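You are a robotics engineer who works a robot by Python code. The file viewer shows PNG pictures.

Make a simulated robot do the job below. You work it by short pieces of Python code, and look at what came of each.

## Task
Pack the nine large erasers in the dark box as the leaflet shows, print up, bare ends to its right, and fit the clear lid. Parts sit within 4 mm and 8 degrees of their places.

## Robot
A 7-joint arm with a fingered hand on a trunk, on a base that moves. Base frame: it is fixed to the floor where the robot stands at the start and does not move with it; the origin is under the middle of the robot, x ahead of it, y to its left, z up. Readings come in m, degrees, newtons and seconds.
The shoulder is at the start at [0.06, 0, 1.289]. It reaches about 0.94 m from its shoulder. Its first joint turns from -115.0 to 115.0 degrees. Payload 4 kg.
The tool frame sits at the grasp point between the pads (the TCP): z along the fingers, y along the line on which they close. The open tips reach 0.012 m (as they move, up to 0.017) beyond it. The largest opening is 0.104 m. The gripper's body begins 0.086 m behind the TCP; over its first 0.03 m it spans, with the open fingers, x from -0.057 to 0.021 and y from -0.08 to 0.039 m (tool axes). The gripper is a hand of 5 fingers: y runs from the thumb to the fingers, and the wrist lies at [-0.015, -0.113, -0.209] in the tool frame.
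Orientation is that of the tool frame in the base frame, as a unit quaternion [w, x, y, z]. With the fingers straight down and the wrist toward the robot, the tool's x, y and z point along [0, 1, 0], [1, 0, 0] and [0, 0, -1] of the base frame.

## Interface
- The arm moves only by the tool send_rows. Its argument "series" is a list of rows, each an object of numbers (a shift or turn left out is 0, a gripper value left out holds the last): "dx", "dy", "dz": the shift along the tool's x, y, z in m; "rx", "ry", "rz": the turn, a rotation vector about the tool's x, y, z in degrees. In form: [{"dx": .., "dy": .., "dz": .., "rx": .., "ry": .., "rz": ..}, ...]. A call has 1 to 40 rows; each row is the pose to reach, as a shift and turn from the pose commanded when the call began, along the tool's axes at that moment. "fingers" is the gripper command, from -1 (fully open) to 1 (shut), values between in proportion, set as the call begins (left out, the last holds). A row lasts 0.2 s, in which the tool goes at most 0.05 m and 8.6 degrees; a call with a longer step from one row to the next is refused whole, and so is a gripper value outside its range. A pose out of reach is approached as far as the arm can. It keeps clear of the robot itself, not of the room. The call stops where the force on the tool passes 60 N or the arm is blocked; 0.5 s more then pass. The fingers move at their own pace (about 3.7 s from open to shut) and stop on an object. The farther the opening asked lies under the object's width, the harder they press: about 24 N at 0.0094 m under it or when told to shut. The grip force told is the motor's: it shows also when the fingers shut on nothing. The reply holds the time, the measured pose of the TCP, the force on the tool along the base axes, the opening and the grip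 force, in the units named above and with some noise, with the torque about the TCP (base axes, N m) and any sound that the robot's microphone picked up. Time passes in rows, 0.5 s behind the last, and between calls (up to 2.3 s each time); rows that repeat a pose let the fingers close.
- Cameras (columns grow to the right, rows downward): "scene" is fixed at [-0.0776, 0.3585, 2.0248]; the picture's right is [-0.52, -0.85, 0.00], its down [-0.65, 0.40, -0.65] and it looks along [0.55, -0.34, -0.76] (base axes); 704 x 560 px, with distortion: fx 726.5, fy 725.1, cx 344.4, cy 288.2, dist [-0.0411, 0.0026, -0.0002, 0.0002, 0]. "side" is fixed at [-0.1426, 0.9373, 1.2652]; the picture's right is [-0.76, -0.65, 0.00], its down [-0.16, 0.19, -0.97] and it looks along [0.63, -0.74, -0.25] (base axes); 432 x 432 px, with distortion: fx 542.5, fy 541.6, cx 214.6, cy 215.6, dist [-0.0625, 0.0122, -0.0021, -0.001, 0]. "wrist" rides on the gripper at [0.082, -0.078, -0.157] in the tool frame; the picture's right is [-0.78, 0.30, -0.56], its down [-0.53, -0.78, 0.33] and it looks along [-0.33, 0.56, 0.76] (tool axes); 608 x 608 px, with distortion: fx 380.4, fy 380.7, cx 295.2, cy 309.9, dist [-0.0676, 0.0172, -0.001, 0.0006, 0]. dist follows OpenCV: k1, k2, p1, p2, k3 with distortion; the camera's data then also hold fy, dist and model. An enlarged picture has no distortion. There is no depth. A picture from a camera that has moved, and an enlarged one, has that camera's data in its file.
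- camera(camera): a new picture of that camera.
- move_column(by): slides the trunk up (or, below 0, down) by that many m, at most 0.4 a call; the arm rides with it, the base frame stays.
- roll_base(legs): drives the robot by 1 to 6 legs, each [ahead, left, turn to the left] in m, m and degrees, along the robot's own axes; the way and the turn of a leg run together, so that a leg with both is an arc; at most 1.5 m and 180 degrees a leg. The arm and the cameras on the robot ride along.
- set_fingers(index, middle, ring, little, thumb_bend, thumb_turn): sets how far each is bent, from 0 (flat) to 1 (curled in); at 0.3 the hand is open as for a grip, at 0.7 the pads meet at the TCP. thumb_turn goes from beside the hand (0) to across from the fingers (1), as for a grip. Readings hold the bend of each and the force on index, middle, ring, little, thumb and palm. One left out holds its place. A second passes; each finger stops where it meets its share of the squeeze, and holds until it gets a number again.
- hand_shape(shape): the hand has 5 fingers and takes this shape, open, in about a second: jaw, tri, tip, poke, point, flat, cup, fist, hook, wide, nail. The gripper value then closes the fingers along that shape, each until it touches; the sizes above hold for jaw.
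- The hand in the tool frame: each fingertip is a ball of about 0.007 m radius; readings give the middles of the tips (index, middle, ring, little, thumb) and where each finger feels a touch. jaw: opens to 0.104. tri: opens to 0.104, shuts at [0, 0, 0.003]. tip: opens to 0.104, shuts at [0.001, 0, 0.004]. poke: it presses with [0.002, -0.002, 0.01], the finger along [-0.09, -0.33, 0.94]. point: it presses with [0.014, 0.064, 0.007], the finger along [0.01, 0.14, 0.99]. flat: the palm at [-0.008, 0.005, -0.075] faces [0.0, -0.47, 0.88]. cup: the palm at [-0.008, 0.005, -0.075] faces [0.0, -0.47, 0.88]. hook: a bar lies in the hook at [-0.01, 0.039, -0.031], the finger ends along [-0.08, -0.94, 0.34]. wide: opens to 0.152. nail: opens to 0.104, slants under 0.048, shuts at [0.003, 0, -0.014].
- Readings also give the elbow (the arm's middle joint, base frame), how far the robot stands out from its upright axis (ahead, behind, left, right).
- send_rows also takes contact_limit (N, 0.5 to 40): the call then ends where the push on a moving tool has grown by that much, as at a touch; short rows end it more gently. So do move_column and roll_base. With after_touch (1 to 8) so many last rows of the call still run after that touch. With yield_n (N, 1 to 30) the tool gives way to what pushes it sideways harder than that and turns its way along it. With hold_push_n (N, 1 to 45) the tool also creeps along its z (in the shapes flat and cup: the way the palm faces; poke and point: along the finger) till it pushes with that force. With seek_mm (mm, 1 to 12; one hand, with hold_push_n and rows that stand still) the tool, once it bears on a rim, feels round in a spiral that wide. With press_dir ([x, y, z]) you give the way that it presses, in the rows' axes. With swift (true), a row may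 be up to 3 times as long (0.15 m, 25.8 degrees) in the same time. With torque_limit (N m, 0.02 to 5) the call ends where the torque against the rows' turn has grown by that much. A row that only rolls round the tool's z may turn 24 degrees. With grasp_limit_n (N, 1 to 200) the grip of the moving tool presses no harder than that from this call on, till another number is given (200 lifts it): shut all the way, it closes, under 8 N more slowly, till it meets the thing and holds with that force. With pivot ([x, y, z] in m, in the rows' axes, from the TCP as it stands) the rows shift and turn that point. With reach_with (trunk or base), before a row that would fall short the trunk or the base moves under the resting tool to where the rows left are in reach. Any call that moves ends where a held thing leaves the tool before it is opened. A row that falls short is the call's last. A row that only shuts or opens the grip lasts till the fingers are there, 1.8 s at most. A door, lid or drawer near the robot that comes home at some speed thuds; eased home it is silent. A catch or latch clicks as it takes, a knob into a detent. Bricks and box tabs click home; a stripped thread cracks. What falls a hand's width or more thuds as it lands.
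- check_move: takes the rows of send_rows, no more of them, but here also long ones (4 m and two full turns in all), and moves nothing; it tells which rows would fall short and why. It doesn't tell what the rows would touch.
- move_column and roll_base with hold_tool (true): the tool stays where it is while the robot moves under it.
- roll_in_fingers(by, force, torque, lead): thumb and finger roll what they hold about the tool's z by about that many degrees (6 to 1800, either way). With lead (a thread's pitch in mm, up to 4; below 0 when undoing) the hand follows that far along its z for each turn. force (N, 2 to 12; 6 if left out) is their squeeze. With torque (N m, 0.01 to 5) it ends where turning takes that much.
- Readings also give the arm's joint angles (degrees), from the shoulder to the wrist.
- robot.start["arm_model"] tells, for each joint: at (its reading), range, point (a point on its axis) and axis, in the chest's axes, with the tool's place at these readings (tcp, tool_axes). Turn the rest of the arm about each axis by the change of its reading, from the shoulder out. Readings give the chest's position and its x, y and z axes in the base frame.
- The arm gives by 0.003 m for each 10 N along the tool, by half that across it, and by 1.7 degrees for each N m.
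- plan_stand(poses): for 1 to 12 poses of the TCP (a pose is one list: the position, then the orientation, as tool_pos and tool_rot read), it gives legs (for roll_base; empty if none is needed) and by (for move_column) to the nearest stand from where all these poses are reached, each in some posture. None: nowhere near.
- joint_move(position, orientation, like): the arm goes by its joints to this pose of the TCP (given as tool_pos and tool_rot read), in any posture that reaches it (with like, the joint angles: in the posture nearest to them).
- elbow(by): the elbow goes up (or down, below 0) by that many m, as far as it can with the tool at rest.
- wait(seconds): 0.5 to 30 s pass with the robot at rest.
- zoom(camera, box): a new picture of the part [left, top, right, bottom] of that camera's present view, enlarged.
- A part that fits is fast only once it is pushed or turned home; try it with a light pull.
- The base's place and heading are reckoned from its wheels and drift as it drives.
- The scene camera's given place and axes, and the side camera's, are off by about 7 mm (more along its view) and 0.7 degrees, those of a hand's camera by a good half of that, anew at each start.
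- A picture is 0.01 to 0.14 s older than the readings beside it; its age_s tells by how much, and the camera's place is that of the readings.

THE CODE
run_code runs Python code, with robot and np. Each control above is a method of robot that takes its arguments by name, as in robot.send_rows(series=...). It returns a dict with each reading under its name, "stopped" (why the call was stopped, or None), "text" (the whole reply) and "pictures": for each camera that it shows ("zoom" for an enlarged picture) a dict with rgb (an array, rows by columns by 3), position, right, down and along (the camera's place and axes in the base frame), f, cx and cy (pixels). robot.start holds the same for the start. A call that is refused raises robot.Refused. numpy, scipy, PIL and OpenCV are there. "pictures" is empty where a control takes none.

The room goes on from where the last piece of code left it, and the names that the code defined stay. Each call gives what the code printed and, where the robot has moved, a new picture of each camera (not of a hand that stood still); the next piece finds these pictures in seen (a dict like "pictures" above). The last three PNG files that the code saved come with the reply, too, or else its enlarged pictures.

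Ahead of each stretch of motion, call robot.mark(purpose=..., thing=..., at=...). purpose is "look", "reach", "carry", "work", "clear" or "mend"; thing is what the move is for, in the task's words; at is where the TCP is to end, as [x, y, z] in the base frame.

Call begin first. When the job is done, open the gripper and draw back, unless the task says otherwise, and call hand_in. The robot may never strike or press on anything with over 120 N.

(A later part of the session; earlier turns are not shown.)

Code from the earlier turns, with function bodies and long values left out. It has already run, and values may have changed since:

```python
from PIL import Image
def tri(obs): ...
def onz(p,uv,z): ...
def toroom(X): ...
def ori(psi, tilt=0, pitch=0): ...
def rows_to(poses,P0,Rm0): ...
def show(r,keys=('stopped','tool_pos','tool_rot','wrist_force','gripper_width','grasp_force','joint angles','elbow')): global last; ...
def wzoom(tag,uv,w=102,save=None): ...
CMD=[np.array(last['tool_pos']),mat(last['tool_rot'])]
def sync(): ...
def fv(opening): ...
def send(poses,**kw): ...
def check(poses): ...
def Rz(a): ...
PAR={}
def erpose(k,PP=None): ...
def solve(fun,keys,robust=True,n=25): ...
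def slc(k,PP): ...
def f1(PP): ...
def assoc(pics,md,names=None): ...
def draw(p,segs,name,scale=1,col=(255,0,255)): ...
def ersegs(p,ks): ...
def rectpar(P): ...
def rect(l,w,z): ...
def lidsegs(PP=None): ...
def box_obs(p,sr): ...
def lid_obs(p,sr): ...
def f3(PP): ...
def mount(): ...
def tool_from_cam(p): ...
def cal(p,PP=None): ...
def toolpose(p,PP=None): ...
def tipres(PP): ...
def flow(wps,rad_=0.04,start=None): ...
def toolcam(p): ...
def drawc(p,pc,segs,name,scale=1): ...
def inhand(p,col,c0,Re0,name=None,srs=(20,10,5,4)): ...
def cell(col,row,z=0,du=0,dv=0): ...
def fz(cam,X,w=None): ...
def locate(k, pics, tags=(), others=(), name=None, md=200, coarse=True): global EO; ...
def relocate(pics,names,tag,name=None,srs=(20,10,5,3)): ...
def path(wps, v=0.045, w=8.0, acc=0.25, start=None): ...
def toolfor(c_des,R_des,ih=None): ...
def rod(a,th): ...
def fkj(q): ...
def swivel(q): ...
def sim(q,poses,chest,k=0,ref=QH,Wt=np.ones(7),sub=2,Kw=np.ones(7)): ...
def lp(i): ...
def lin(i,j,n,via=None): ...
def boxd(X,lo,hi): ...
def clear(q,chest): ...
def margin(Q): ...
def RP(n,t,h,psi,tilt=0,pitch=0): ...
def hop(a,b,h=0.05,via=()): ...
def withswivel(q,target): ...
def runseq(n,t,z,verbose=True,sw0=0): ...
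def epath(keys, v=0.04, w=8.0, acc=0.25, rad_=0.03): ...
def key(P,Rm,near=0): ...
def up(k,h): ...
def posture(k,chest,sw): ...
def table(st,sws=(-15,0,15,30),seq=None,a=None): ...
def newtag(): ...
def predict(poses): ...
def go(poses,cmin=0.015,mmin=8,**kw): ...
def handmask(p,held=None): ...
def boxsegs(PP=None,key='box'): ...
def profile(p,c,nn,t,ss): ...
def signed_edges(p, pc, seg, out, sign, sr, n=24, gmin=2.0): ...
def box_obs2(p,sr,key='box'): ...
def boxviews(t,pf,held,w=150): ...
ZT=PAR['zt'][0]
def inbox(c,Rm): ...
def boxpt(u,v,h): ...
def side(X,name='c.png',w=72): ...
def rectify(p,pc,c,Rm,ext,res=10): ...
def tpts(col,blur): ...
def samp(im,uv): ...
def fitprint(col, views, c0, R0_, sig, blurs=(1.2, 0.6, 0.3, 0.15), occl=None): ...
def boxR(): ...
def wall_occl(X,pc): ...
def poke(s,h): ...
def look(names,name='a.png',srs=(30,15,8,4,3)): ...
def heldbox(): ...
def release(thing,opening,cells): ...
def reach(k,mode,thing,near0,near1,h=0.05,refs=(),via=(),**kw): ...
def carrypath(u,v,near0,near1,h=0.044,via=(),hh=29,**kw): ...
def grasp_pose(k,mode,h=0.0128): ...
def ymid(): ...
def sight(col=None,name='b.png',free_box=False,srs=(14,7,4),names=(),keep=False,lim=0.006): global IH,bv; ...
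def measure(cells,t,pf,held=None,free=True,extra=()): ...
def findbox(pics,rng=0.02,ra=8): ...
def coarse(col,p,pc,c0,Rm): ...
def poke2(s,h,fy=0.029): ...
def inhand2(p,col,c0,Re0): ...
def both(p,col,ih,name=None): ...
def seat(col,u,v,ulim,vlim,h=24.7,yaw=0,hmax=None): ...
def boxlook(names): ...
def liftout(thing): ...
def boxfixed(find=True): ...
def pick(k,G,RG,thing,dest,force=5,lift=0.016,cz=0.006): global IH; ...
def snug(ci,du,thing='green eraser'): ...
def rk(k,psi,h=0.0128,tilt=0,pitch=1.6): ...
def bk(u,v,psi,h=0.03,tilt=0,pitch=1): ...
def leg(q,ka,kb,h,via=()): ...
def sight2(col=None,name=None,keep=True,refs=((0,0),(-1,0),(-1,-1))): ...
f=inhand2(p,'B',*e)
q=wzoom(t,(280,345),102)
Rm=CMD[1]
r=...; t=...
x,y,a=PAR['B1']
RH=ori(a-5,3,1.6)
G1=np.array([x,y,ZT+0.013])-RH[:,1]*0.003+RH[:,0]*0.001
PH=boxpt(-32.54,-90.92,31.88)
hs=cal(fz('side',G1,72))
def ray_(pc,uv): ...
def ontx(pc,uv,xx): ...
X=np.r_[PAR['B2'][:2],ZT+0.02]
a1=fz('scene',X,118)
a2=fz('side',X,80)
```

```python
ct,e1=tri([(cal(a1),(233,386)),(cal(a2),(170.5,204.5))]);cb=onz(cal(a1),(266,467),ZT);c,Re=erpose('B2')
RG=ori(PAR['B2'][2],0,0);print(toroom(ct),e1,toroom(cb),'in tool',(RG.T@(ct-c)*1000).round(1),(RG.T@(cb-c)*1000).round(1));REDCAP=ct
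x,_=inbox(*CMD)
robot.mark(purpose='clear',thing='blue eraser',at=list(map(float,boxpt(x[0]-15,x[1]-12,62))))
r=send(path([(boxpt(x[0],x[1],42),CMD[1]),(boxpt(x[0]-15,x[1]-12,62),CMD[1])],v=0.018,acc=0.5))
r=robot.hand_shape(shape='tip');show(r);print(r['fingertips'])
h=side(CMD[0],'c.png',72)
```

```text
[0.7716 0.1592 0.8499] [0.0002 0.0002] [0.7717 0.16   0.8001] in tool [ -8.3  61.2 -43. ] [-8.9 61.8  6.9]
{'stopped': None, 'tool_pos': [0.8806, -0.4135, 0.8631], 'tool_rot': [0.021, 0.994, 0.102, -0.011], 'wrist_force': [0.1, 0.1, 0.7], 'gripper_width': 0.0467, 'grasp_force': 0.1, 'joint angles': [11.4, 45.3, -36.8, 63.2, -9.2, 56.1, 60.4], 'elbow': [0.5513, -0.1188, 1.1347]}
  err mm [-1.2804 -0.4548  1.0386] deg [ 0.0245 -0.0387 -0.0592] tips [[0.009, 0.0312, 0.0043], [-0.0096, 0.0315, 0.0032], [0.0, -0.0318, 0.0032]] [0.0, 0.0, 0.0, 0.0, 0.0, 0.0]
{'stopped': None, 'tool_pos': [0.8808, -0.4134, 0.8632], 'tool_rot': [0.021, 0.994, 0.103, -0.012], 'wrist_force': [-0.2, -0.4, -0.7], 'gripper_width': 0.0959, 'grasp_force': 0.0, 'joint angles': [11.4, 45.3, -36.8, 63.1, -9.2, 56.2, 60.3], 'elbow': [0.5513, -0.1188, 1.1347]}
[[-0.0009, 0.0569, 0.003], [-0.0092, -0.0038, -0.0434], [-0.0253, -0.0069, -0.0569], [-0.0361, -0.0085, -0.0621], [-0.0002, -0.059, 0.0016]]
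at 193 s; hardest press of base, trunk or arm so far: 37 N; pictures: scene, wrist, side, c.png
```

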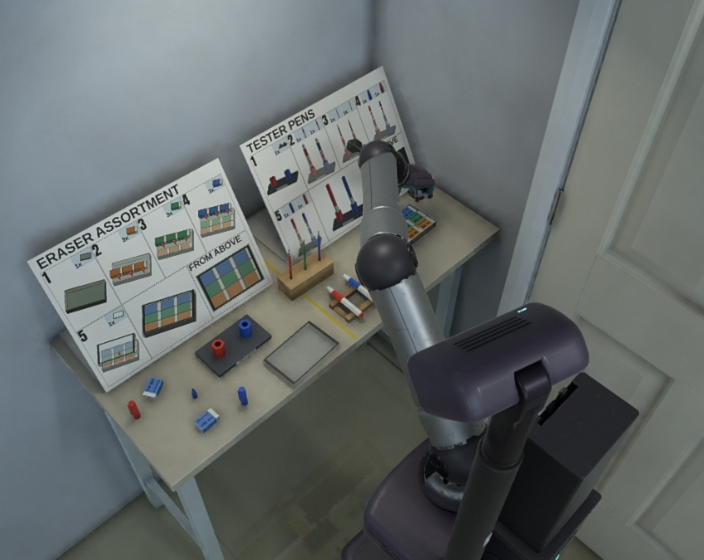

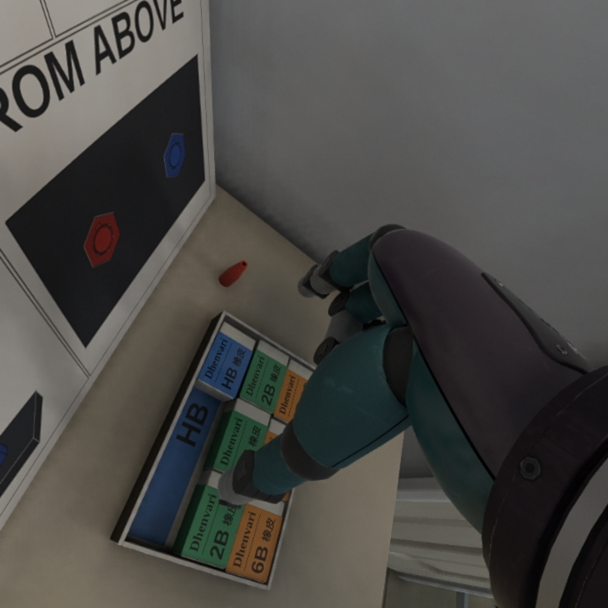

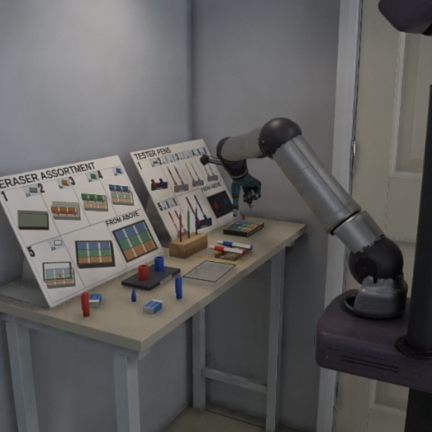

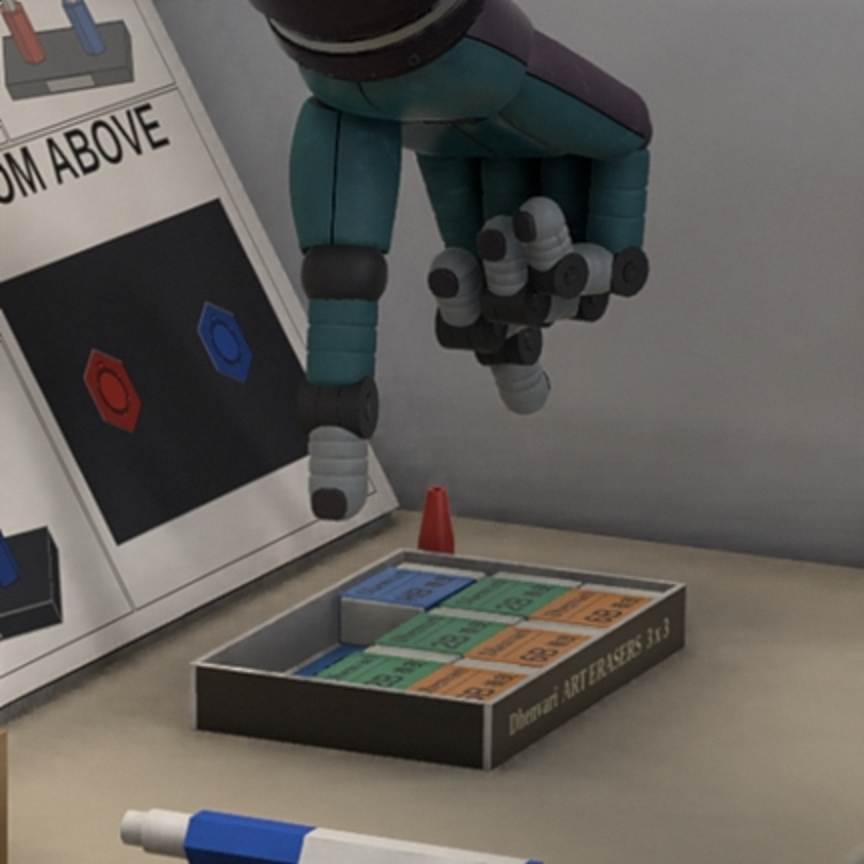

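```python
x,y,a=PAR['B2'];RG=ori(a,1.5,1.6);G=np.array([x,y,ZT+0.0132])-RG[:,1]*0.001
robot.mark(purpose='reach',thing='blue eraser',at=list(map(float,G)))
k0=key(*CMD,near=-90);k1=key(G+[0,0,0.040]-RG[:,1]*0.004,RG,near=123)
ps=epath([k0,(0.715,-0.48,0.08,-68,1,1),(0.705,-0.15,0.085,30,0,1),(0.765,0.05,0.08,108,1.5,1.6),up(k1,0.074),k1],v=0.045,w=8.4,acc=0.25,rad_=0.04)
r=go(ps,fingers=fv(0.051))
t,pf,med=look(['B2'],name='b.png')
a1=fz('scene',G+[0,0,0.08],160);Image.fromarray(a1['rgb']).save('a.png');h=side(G+[0,0,0.08],'c.png',140)
```

```text
model: rows 29 clear (0.036, 'leaf-wrist') margin (20, 2) swivel 27 -> -9 min -9 [ -14.   55.   11.   40.   29.   92. -103.]
check: would fall short: row 24, 25, 26, 27, 28, 29 (row 24: joint 6 at its end (1 is at the shoulder); short by 0.009 m and 148.0 degrees; another posture of the arm reaches the last pose; with reach_with the robot looks for a place from which the rows are in reach)
Traceback (most recent call last):
  File "code99", line 5, in <module>
    r=go(ps,fingers=fv(0.051))
  File "code39", line 13, in go
    if c<cmin or m<mmin or not check(poses): raise RuntimeError('not sent')
                                             ^^^^^^^^^^^^^^^^^^^^^^^^^^^^^^
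RuntimeError: not sent
at 194 s; hardest press of base, trunk or arm so far: 37 N; pictures: scene, wrist, side
```

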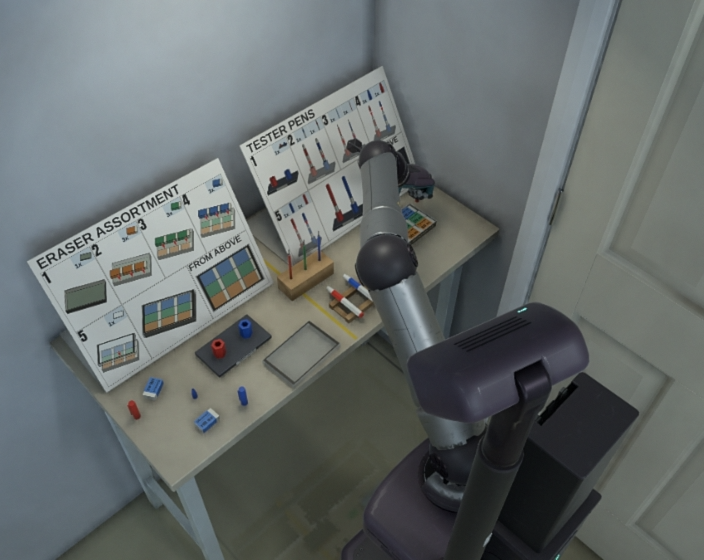

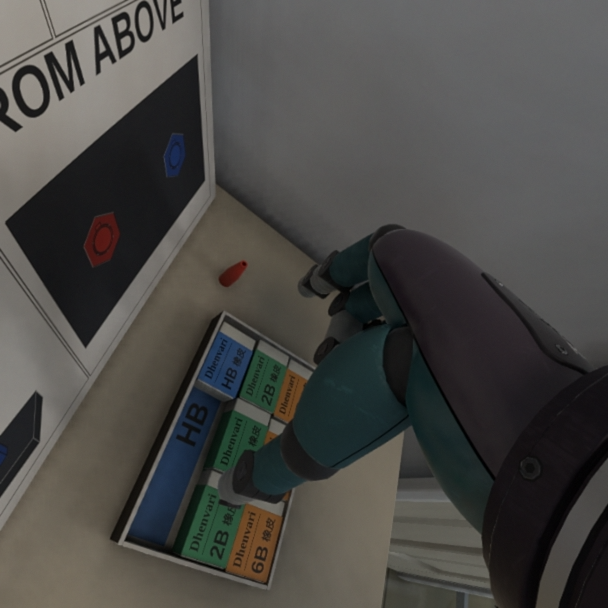

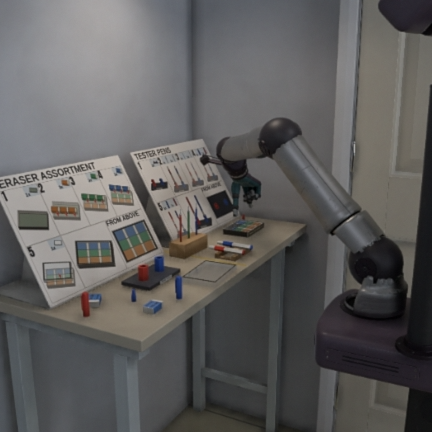

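```python
rows_to0=rows_to
def rows_to(poses,P0,R0_):
    rows=rows_to0(poses,P0,R0_);prev=np.zeros(3)
    for w in rows:
        rv=np.array([w.get(k,0) for k in('rx','ry','rz')]);m=np.linalg.norm(rv)
        if m>90:
            alt=rv*(1-360/m)
            if np.linalg.norm(alt-prev)<np.linalg.norm(rv-prev): rv=alt
        w.update(rx=float(rv[0]),ry=float(rv[1]),rz=float(rv[2]));prev=rv
    return rows
print([round(w['rz']) for w in rows_to(ps,*CMD)]);check(ps)
```

```text
[-2, -6, -12, -20, -28, -37, -45, -53, -62, -70, -78, -87, -95, -103, -112, -120, -128, -137, -145, -154, -162, -170, -179, -187, -195, -204, -210, -214, -214]
check: every row is in reach
at 196 s; hardest press of base, trunk or arm so far: 37 N; pictures: scene, wrist, side
```

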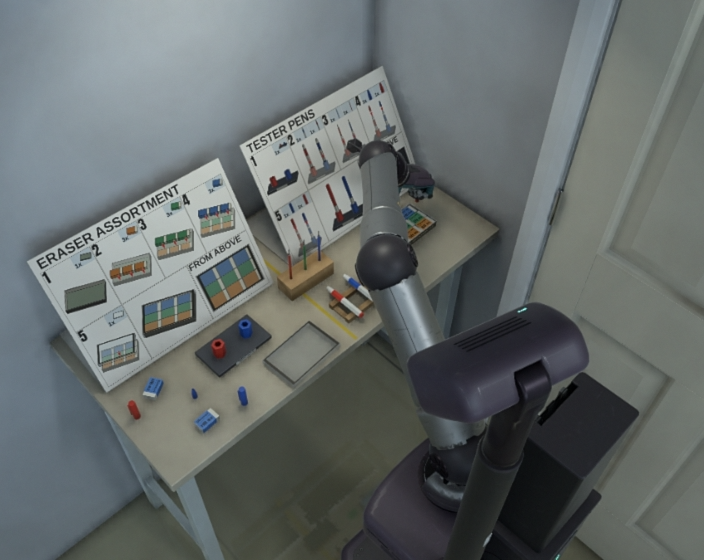

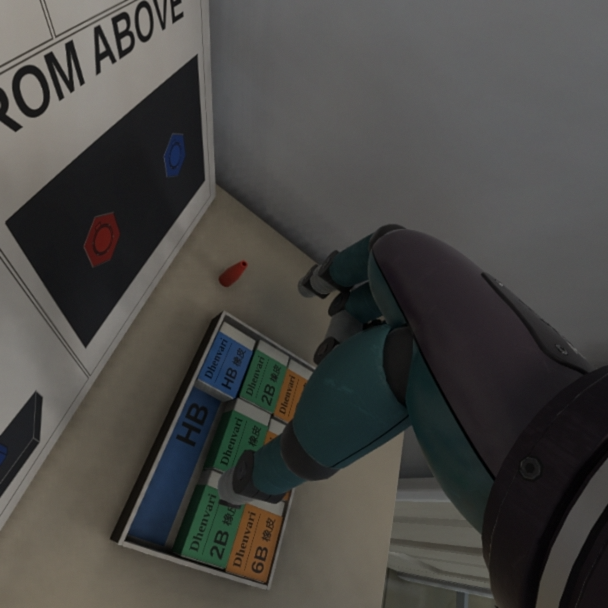

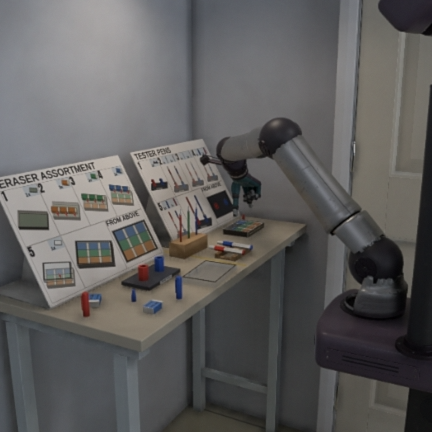

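```python
r=go(ps,fingers=fv(0.051))
t,pf,med=look(['B2'],name='b.png')
a1=fz('scene',G+[0,0,0.08],160);Image.fromarray(a1['rgb']).save('a.png');h=side(G+[0,0,0.08],'c.png',140)
```

```text
model: rows 29 clear (0.036, 'leaf-wrist') margin (20, 2) swivel 27 -> -9 min -9 [ -14.   55.   11.   40.   29.   92. -103.]
check: every row is in reach
{'stopped': None, 'tool_pos': [0.7539, 0.2769, 0.852], 'tool_rot': [0.004, -0.387, 0.922, 0.018], 'wrist_force': [-0.4, -0.6, -0.4], 'gripper_width': 0.0502, 'grasp_force': 0.1, 'joint angles': [-12.9, 54.7, 13.7, 41.4, 27.0, 91.6, -102.3], 'elbow': [0.5592, 0.0007, 1.0919]}
  err mm [-4.136   1.682  -1.1218] deg [-0.112   0.2838 -0.0537] tips [[0.0003, 0.0316, 0.0041], [-0.0087, -0.0041, -0.0471], [0.0001, -0.0334, 0.0035]] [0.0, 0.1, 0.0, 0.0, 0.0, 0.0]
look [('B2', 54)] med 0.31 [-1.2  2.3 -0.2  1.1 -0.1  0.6] tool-cmd [-5.   3.2 -1.5]
at 205 s; hardest press of base, trunk or arm so far: 37 N; pictures: scene, wrist, side, b.png, a.png, c.png
```

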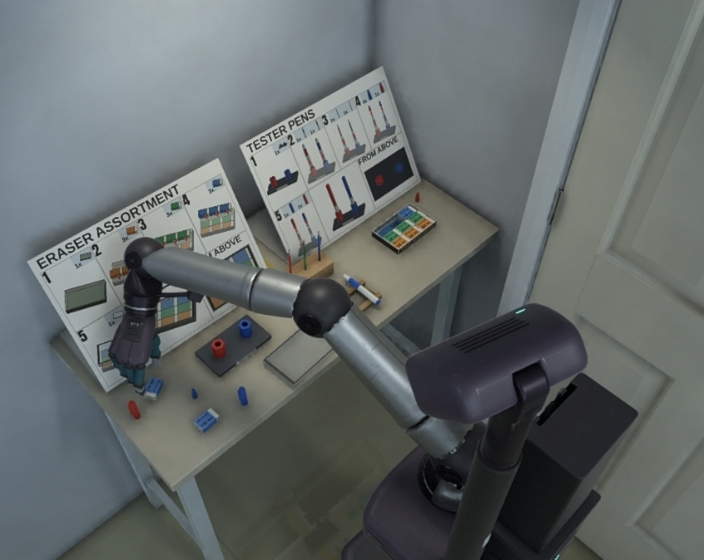

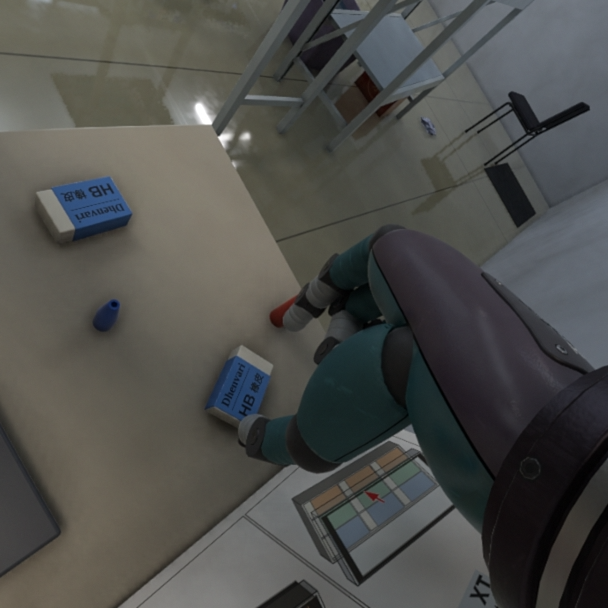

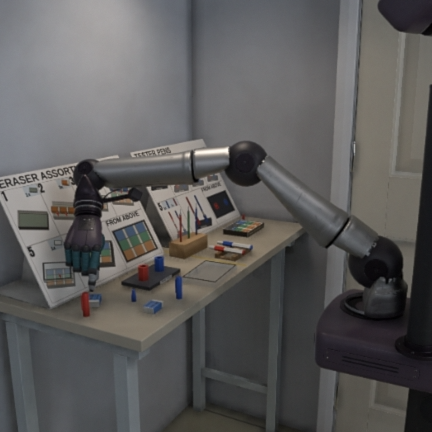

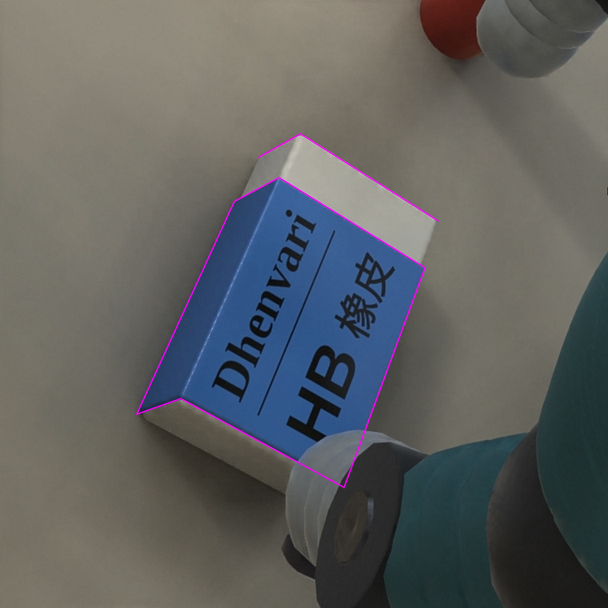

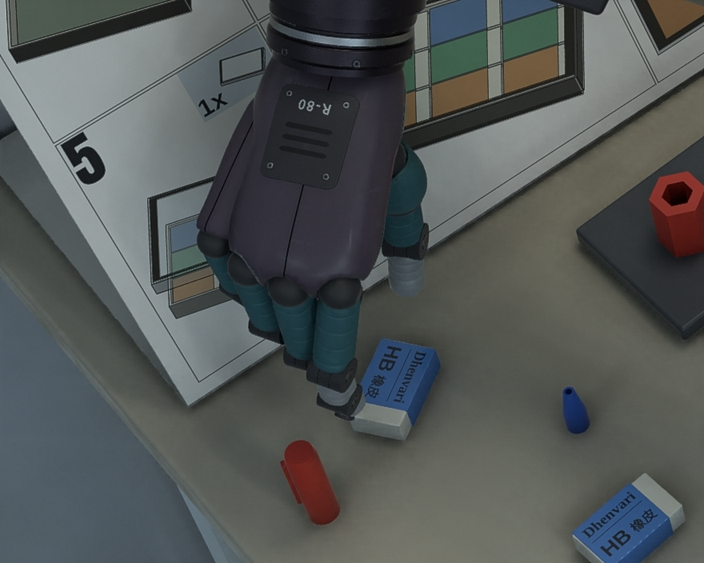

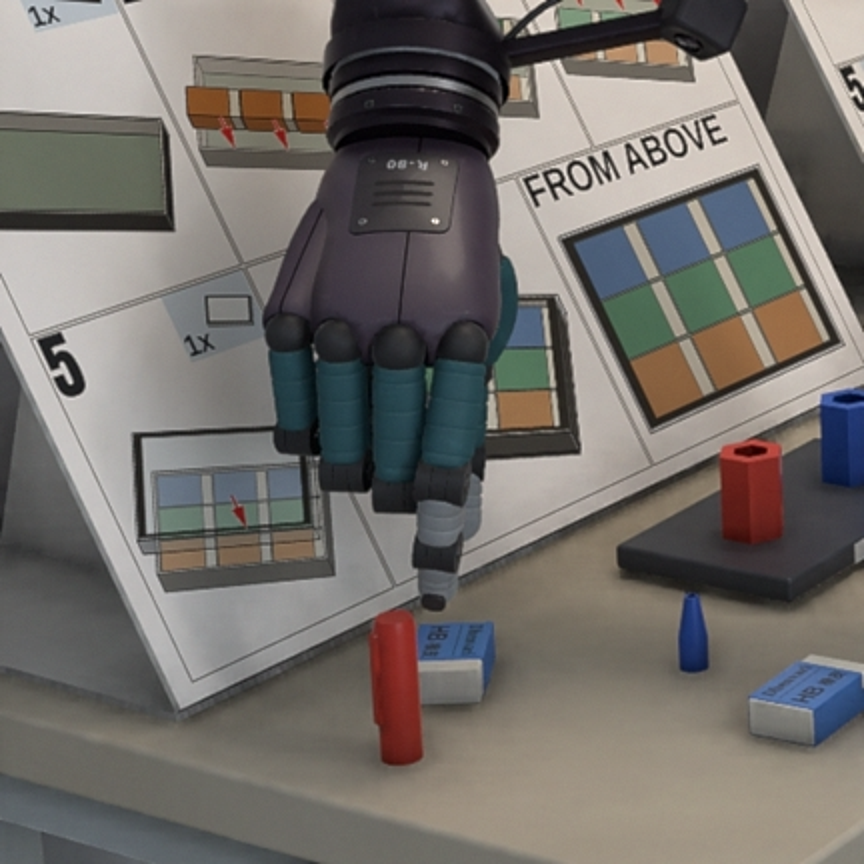

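```python
P,Rm=CMD
for nm,us,ud in [('iPIP',(327,381),(440,483)),('iDIP',(335,409),(434,555)),('mPIP',(298,360),(396,492)),('nail',(346,425),(434,601))]:
    X,e=tri([(cal(a1),us),(cal(h),np.array(ud)/2)]);print(nm,(Rm.T@(X-P)*1000).round(1),e)
print('cap top in tool at G',(RG.T@(REDCAP-G)*1000).round(1))
# leaflet plane from printed corners
pts=[]
for us,ud in [((150,199),(134,433)),((263,48),(249,296)),((220,62),(205,296)),((584,93),(578,452)),((198,381),(191,680))]:
    X,e=tri([(cal(a1),us),(cal(h),np.array(ud)/2)]);print(toroom(X).round(4),e.round(4),'model n',round(0.838+(X[2]-0.8)*0.515,4))
predict(path([(G,RG)],v=0.009))
q=robot.zoom(camera='side',box=[30,130,170,270])['pictures']['zoom'];Image.fromarray(q['rgb']).resize((864,864),Image.BICUBIC).save('c.png')
```

```text
iPIP [  5.6  47.7 -37.8] [0.0002 0.0002]
iDIP [  2.8  45.2 -11.7] [0.0004 0.0004]
mPIP [-11.5  38.  -32.2] [0.0011 0.0011]
nail [ 2.3 41.6  6. ] [0.001 0.001]
cap top in tool at G [ -9.3  63.2 -34.7]
[0.901  0.1405 0.8871] [0.0002 0.0002] model n 0.8829
[0.9153 0.0654 0.9148] [0.0001 0.0001] model n 0.8971
[0.9179 0.0847 0.9196] [0. 0.] model n 0.8996
[ 0.8597 -0.0528  0.8257] [0.0004 0.0004] model n 0.8512
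[0.8592 0.1644 0.8118] [0.0003 0.0003] model n 0.8441
model: rows 8 clear (0.02, 'leaf-wrist') margin (24, 6) swivel -12 -> -11 min -12 [ -13.   56.   14.   45.   27.   87. -105.]
at 205 s; hardest press of base, trunk or arm so far: 37 N; pictures: c.png
```

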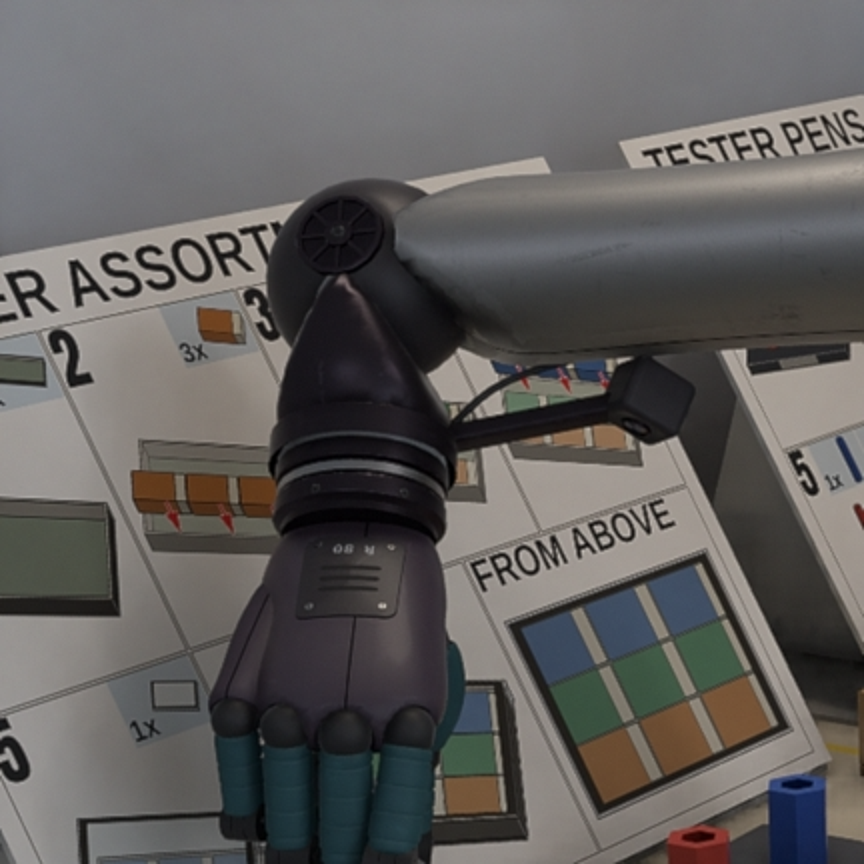

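```python
x,y,a=PAR['B2'];RG=ori(a,0.5,0.8);G=np.array([x,y,ZT+0.0138])+RG[:,1]*0.0003
r=send(path([(G+[0,0,0.02],RG),(G+[0,0,0.0008],RG)],v=0.011,acc=0.4))
c,Re=erpose('B2');t=newtag();p=wzoom(t,(278,378),140);ih=inhand(p,'B',RG.T@(c-G),RG.T@Re,'a.png');ih2=inhand2(p,'B',*ih)
h=side(G+[0,0,0.02],'c.png',72);a1=fz('scene',G+[0,0,0.02],118);Image.fromarray(a1['rgb']).save('b.png')
```

```text
{'stopped': None, 'tool_pos': [0.7562, 0.2745, 0.8165], 'tool_rot': [0.003, -0.39, 0.921, 0.006], 'wrist_force': [0.3, 1.2, 0.5], 'gripper_width': 0.0502, 'grasp_force': 0.0, 'joint angles': [-13.0, 56.3, 13.3, 44.0, 25.8, 88.3, -104.4], 'elbow': [0.5642, 0.0017, 1.0825]}
  err mm [ 1.9506 -4.4236  1.8344] deg [-0.1494 -0.2747  0.2827] tips [[0.0003, 0.0316, 0.0041], [-0.0087, -0.0041, -0.0471], [0.0001, -0.0334, 0.0035]] [0.1, 0.1, 0.0, 0.0, 0.0, 0.0]
in hand mm [-1.04  2.57  9.41] rot [-0.28  0.51  0.11] n 67 med 0.26 sd [0.12 0.16 0.28] [0.22 0.37 0.12]
  by print mm [-1.24  3.02  9.79] rot [ 0.2  -0.59  0.23] rms 0.74
at 207 s; hardest press of base, trunk or arm so far: 37 N; pictures: scene, wrist, side, a.png, c.png, b.png
```

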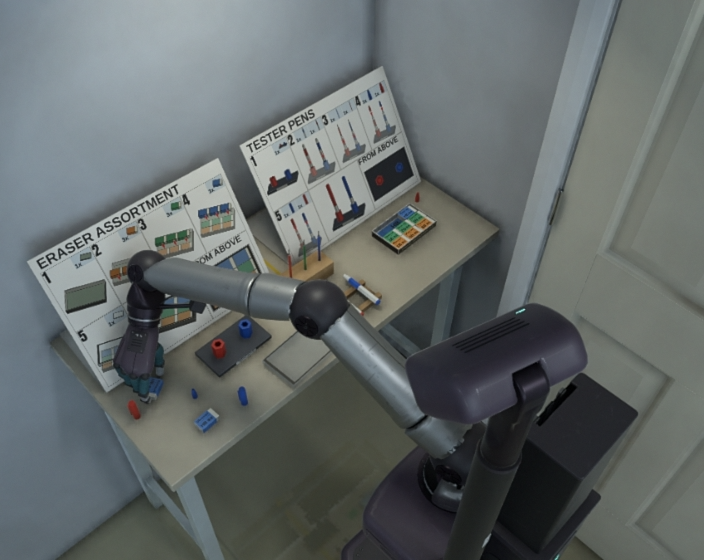

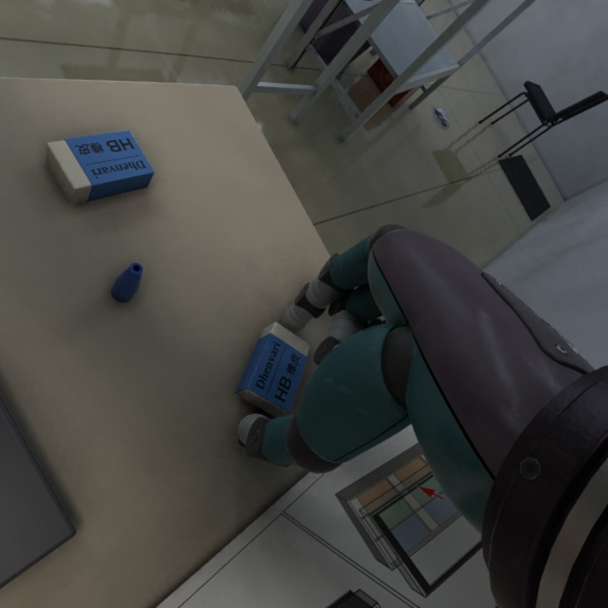

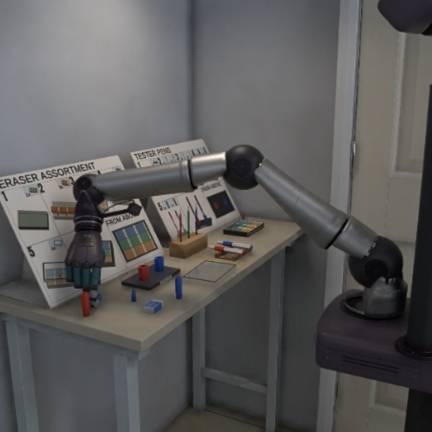

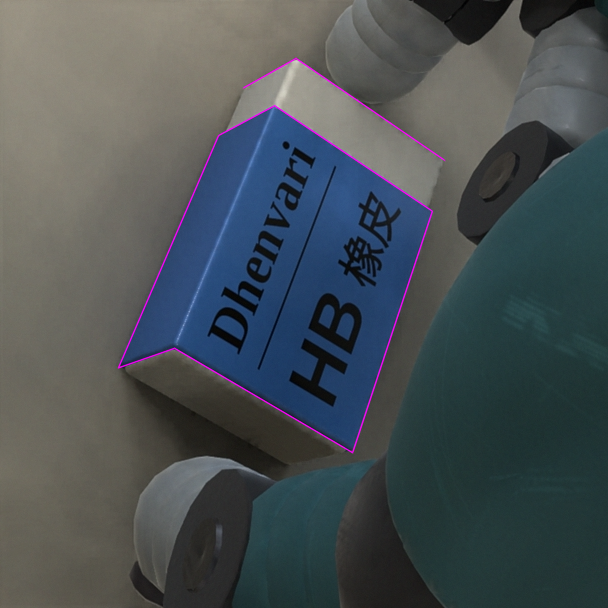

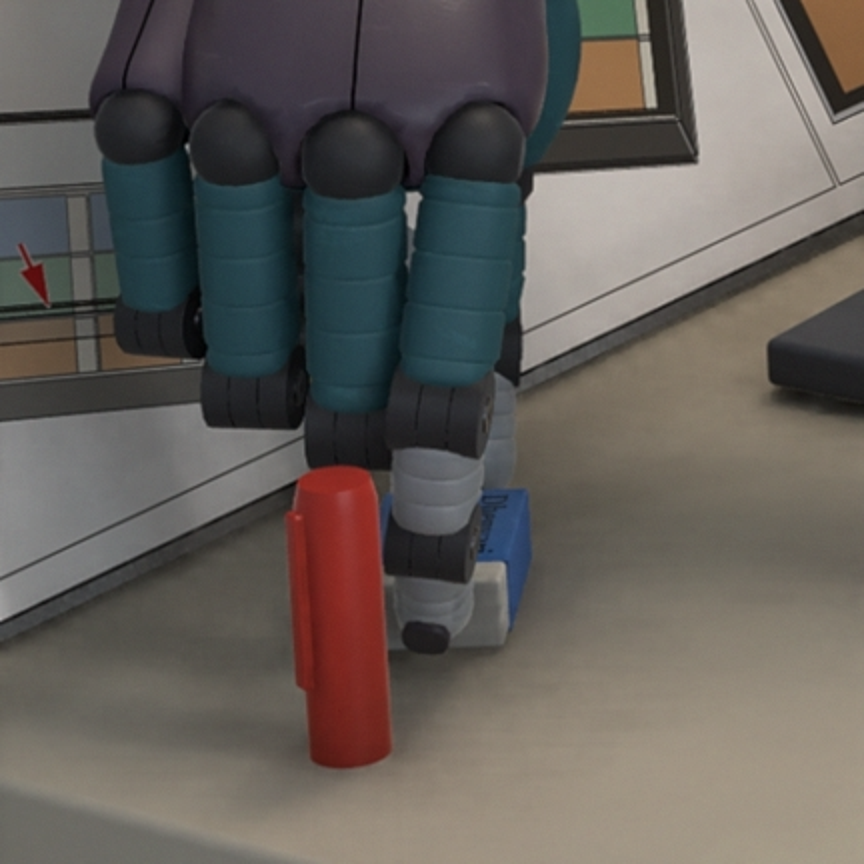

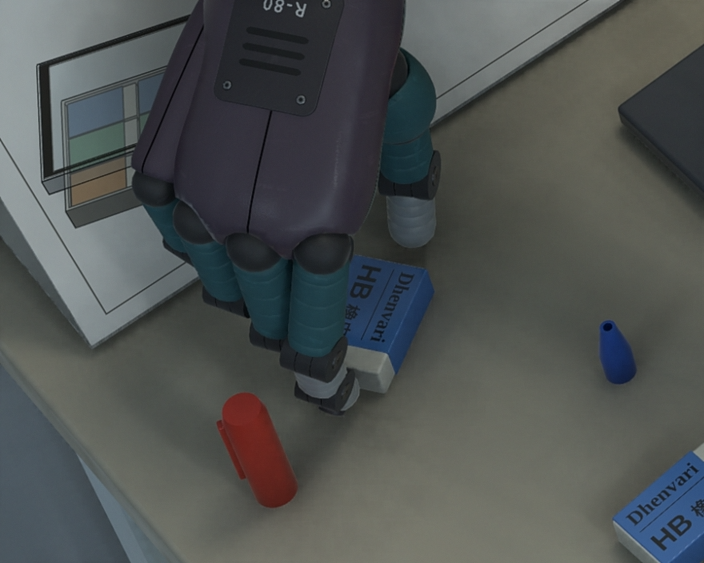

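```python
cm=(ih[0]+ih2[0])/2;d=cm-np.array([0.0002,-0.0004,0.0064])
r=send(path([(CMD[0]+RG@d,RG)],v=0.005,acc=0.5))
t=newtag();p=wzoom(t,(278,378),140);ih=inhand(p,'B',cm-d,ih[1],'a.png');ih2=inhand2(p,'B',*ih);cm=(ih[0]+ih2[0])/2
if abs(cm[0])<0.0016 and cm[2]<0.0076:
    r=send([tuple(CMD)]*2,fingers=1,grasp_limit_n=5)
    if r['grasp_force']<3: r=send([tuple(CMD)]*2)
    robot.mark(purpose='carry',thing='blue eraser',at=list(map(float,boxpt(-3,26.5,31))))
    r=send(path([(CMD[0]+[0,0,0.018]-RG[:,1]*0.002,RG)],v=0.008,acc=0.5));print('touch',r.get('touch'))
    t=newtag();IH=both(wzoom(t,(278,378),140),'B',(np.array([cm[0],ymid(),cm[2]]),ih[1]),'a.png')
h=side(G+[0,0,0.02],'c.png',72)
```

```text
{'stopped': None, 'tool_pos': [0.7539, 0.2775, 0.8129], 'tool_rot': [0.003, -0.39, 0.921, 0.006], 'wrist_force': [0.4, -0.4, -0.6], 'gripper_width': 0.0502, 'grasp_force': 0.1, 'joint angles': [-13.2, 56.4, 13.3, 44.3, 25.8, 87.8, -104.4], 'elbow': [0.5636, 0.0025, 1.086]}
  err mm [ 1.0107 -4.6685  1.3778] deg [-0.1494 -0.2747  0.2827] tips [[0.0003, 0.0316, 0.0041], [-0.0087, -0.0041, -0.0471], [0.0001, -0.0334, 0.0035]] [0.0, 0.0, 0.0, 0.0, 0.0, 0.0]
in hand mm [-0.37 -0.39  6.21] rot [-0.    0.02 -0.05] n 68 med 0.27 sd [0.12 0.16 0.27] [0.22 0.36 0.12]
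  by print mm [-0.61  0.08  6.64] rot [ 0.21 -0.63  0.3 ] rms 0.76
{'stopped': None, 'tool_pos': [0.7539, 0.2778, 0.8125], 'tool_rot': [0.003, -0.39, 0.921, 0.006], 'wrist_force': [-0.6, 0.5, 0.0], 'gripper_width': 0.0377, 'grasp_force': 4.7, 'joint angles': [-13.2, 56.4, 13.3, 44.3, 25.8, 87.7, -104.4], 'elbow': [0.5636, 0.0025, 1.086]}
  err mm [ 1.0107 -4.3685  0.9778] deg [-0.1494 -0.2747  0.2827] tips [[0.0002, 0.0254, 0.0038], [-0.0088, -0.0036, -0.0552], [0.0004, -0.0269, 0.0025]] [4.9, 0.0, 0.0, 0.0, 4.9, 0.1]
{'stopped': None, 'tool_pos': [0.7564, 0.2765, 0.8305], 'tool_rot': [0.003, -0.39, 0.921, 0.006], 'wrist_force': [-0.2, -0.4, 0.5], 'gripper_width': 0.0377, 'grasp_force': 5.1, 'joint angles': [-13.2, 56.0, 13.5, 42.2, 25.7, 89.9, -103.2], 'elbow': [0.5641, 0.0019, 1.0831]}
  err mm [ 2.0814 -4.2698  1.0057] deg [-0.1494 -0.2747  0.2827] tips [[0.0002, 0.0254, 0.0038], [-0.0092, -0.0025, -0.0567], [0.0004, -0.0269, 0.0025]] [4.9, 0.0, 0.1, 0.0, 5.0, 0.0]
touch [[-0.0001, 0.0218, 0.005], None, None, None, [0.0002, -0.0207, 0.0024]]
in hand mm [-0.29 -0.35  5.76] rot [ 0.15  0.12 -0.05] n 64 med 0.34 sd [0.13 0.17 0.28] [0.23 0.37 0.12]
  by print mm [-0.36 -0.06  5.81] rot [ 0.02 -0.36  0.29] rms 0.9
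at 211 s; hardest press of base, trunk or arm so far: 37 N; pictures: scene, wrist, side, a.png, c.png
```

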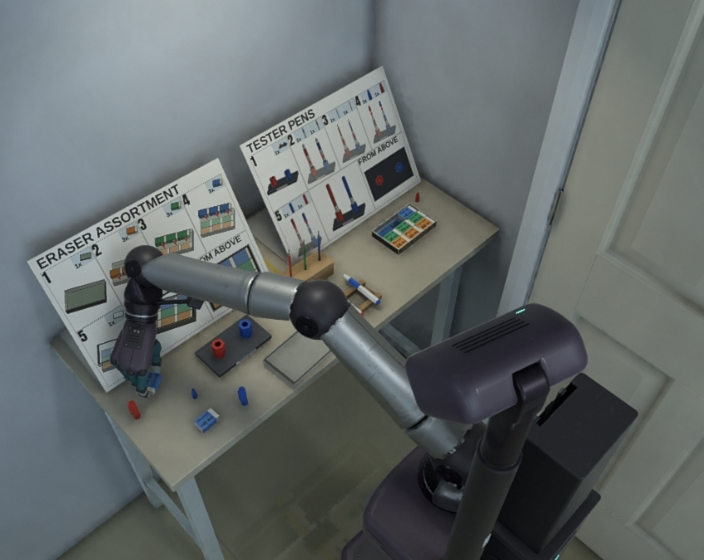

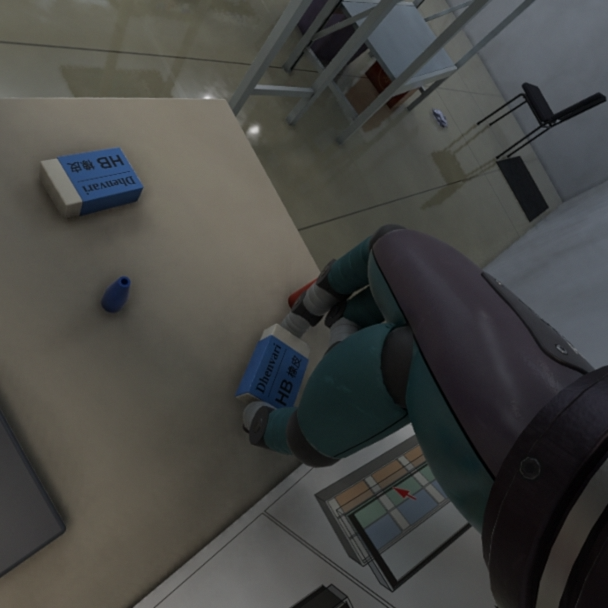

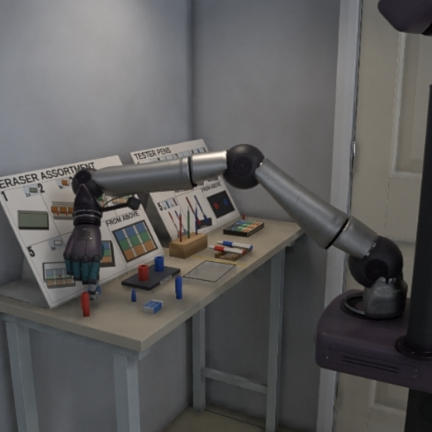

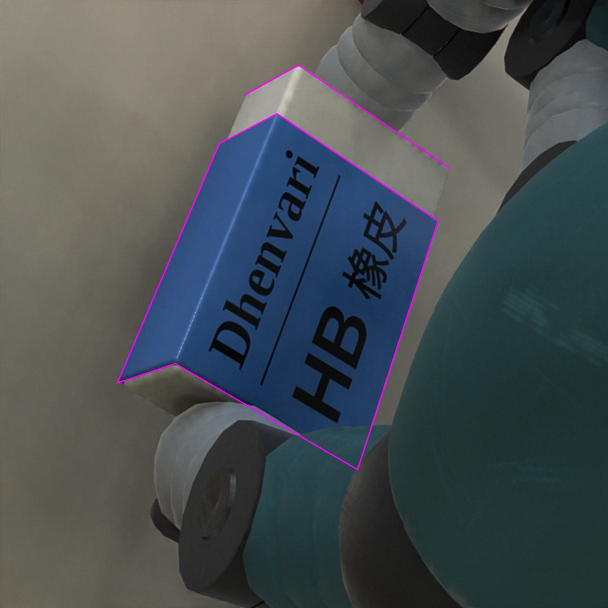

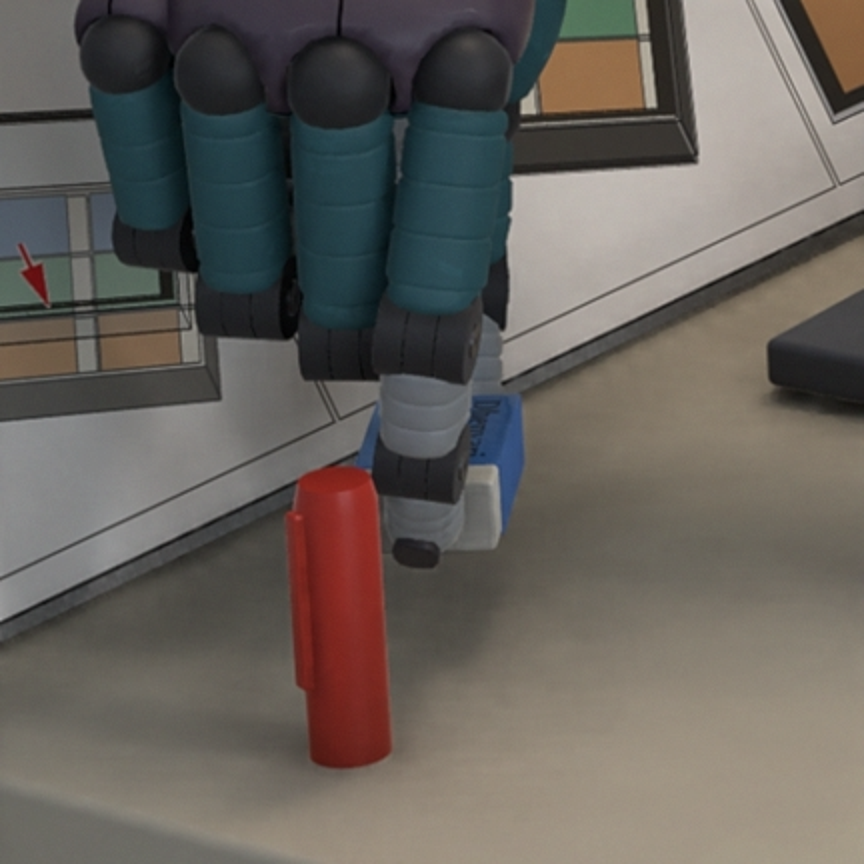

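```python
sync();IH=(np.array([-0.0004,-0.0002,0.0058]),IH[1])
robot.mark(purpose='carry',thing='blue eraser',at=list(map(float,boxpt(-19,26.5,23))))
k0=key(*CMD,near=123);k1=key(*toolfor(boxpt(-19,26.5,31),boxR()@Rz(0.4)),near=-90)
ps=epath([k0,up(k0,0.076),(0.765,0.05,0.083,106,0.5,1),(0.705,-0.15,0.085,30,0,1),(0.715,-0.47,0.078,-66,0.5,1),up(k1,0.055),k1],v=0.035,w=7.5,acc=0.2,rad_=0.03)
r=go(ps);print(r.get('touch'))
t,pf=sight2('B','b.png',keep=False);h=side(CMD[0],'c.png',72)
```

```text
model: rows 34 clear (0.03, 'leaf-wrist') margin (20, 2) swivel -11 -> 23 min -12 [  8.  44. -33.  69. -13.  53.  65.]
check: every row is in reach
{'stopped': None, 'tool_pos': [0.881, -0.3668, 0.8341], 'tool_rot': [0.008, 0.993, 0.121, -0.008], 'wrist_force': [0.4, 0.1, -0.3], 'gripper_width': 0.0377, 'grasp_force': 5.0, 'joint angles': [7.7, 43.2, -33.2, 70.0, -13.2, 52.8, 65.8], 'elbow': [0.5389, -0.104, 1.1421]}
  err mm [-1.4293 -0.7304 -2.7558] deg [-0.1314  0.0222 -0.1154] tips [[0.0002, 0.0254, 0.0038], [-0.0092, -0.0025, -0.0567], [0.0004, -0.0269, 0.0025]] [4.9, 0.1, 0.1, 0.0, 4.9, 0.0]
[[-0.0003, 0.0209, 0.0039], None, None, None, [0.0002, -0.0202, 0.0032]]
in hand mm [-0.   -0.72  5.1 ] rot [ 0.3  -0.03  0.04] n 62 med 0.29 sd [0.12 0.16 0.27] [0.22 0.35 0.11]
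  by print mm [-0.34 -0.03  5.81] rot [-0.33 -0.14  0.13] rms 0.78
box fit [230, 230, 230, 230, 230, 123, 230] med 0.29 [-0.5 -0.3  0.4 -0.1 -0.8 -1.4] tool-cmd [-1.5 -0.3 -3.1]
held eraser in box [-19.26  25.22  28.28] [-0.15 -0.01  0.11]
print refs [[-0.03 -0.04]]
tag [-0.5 -0.4  0.4 -0.1 -0.8 -1.4] tool [-18.93  25.49  33.74]
HELD [-19.23  25.22  28.28] [-0.15 -0.01  0.11]
at 218 s; hardest press of base, trunk or arm so far: 37 N; pictures: scene, wrist, side, a.png, b.png, c.png
```

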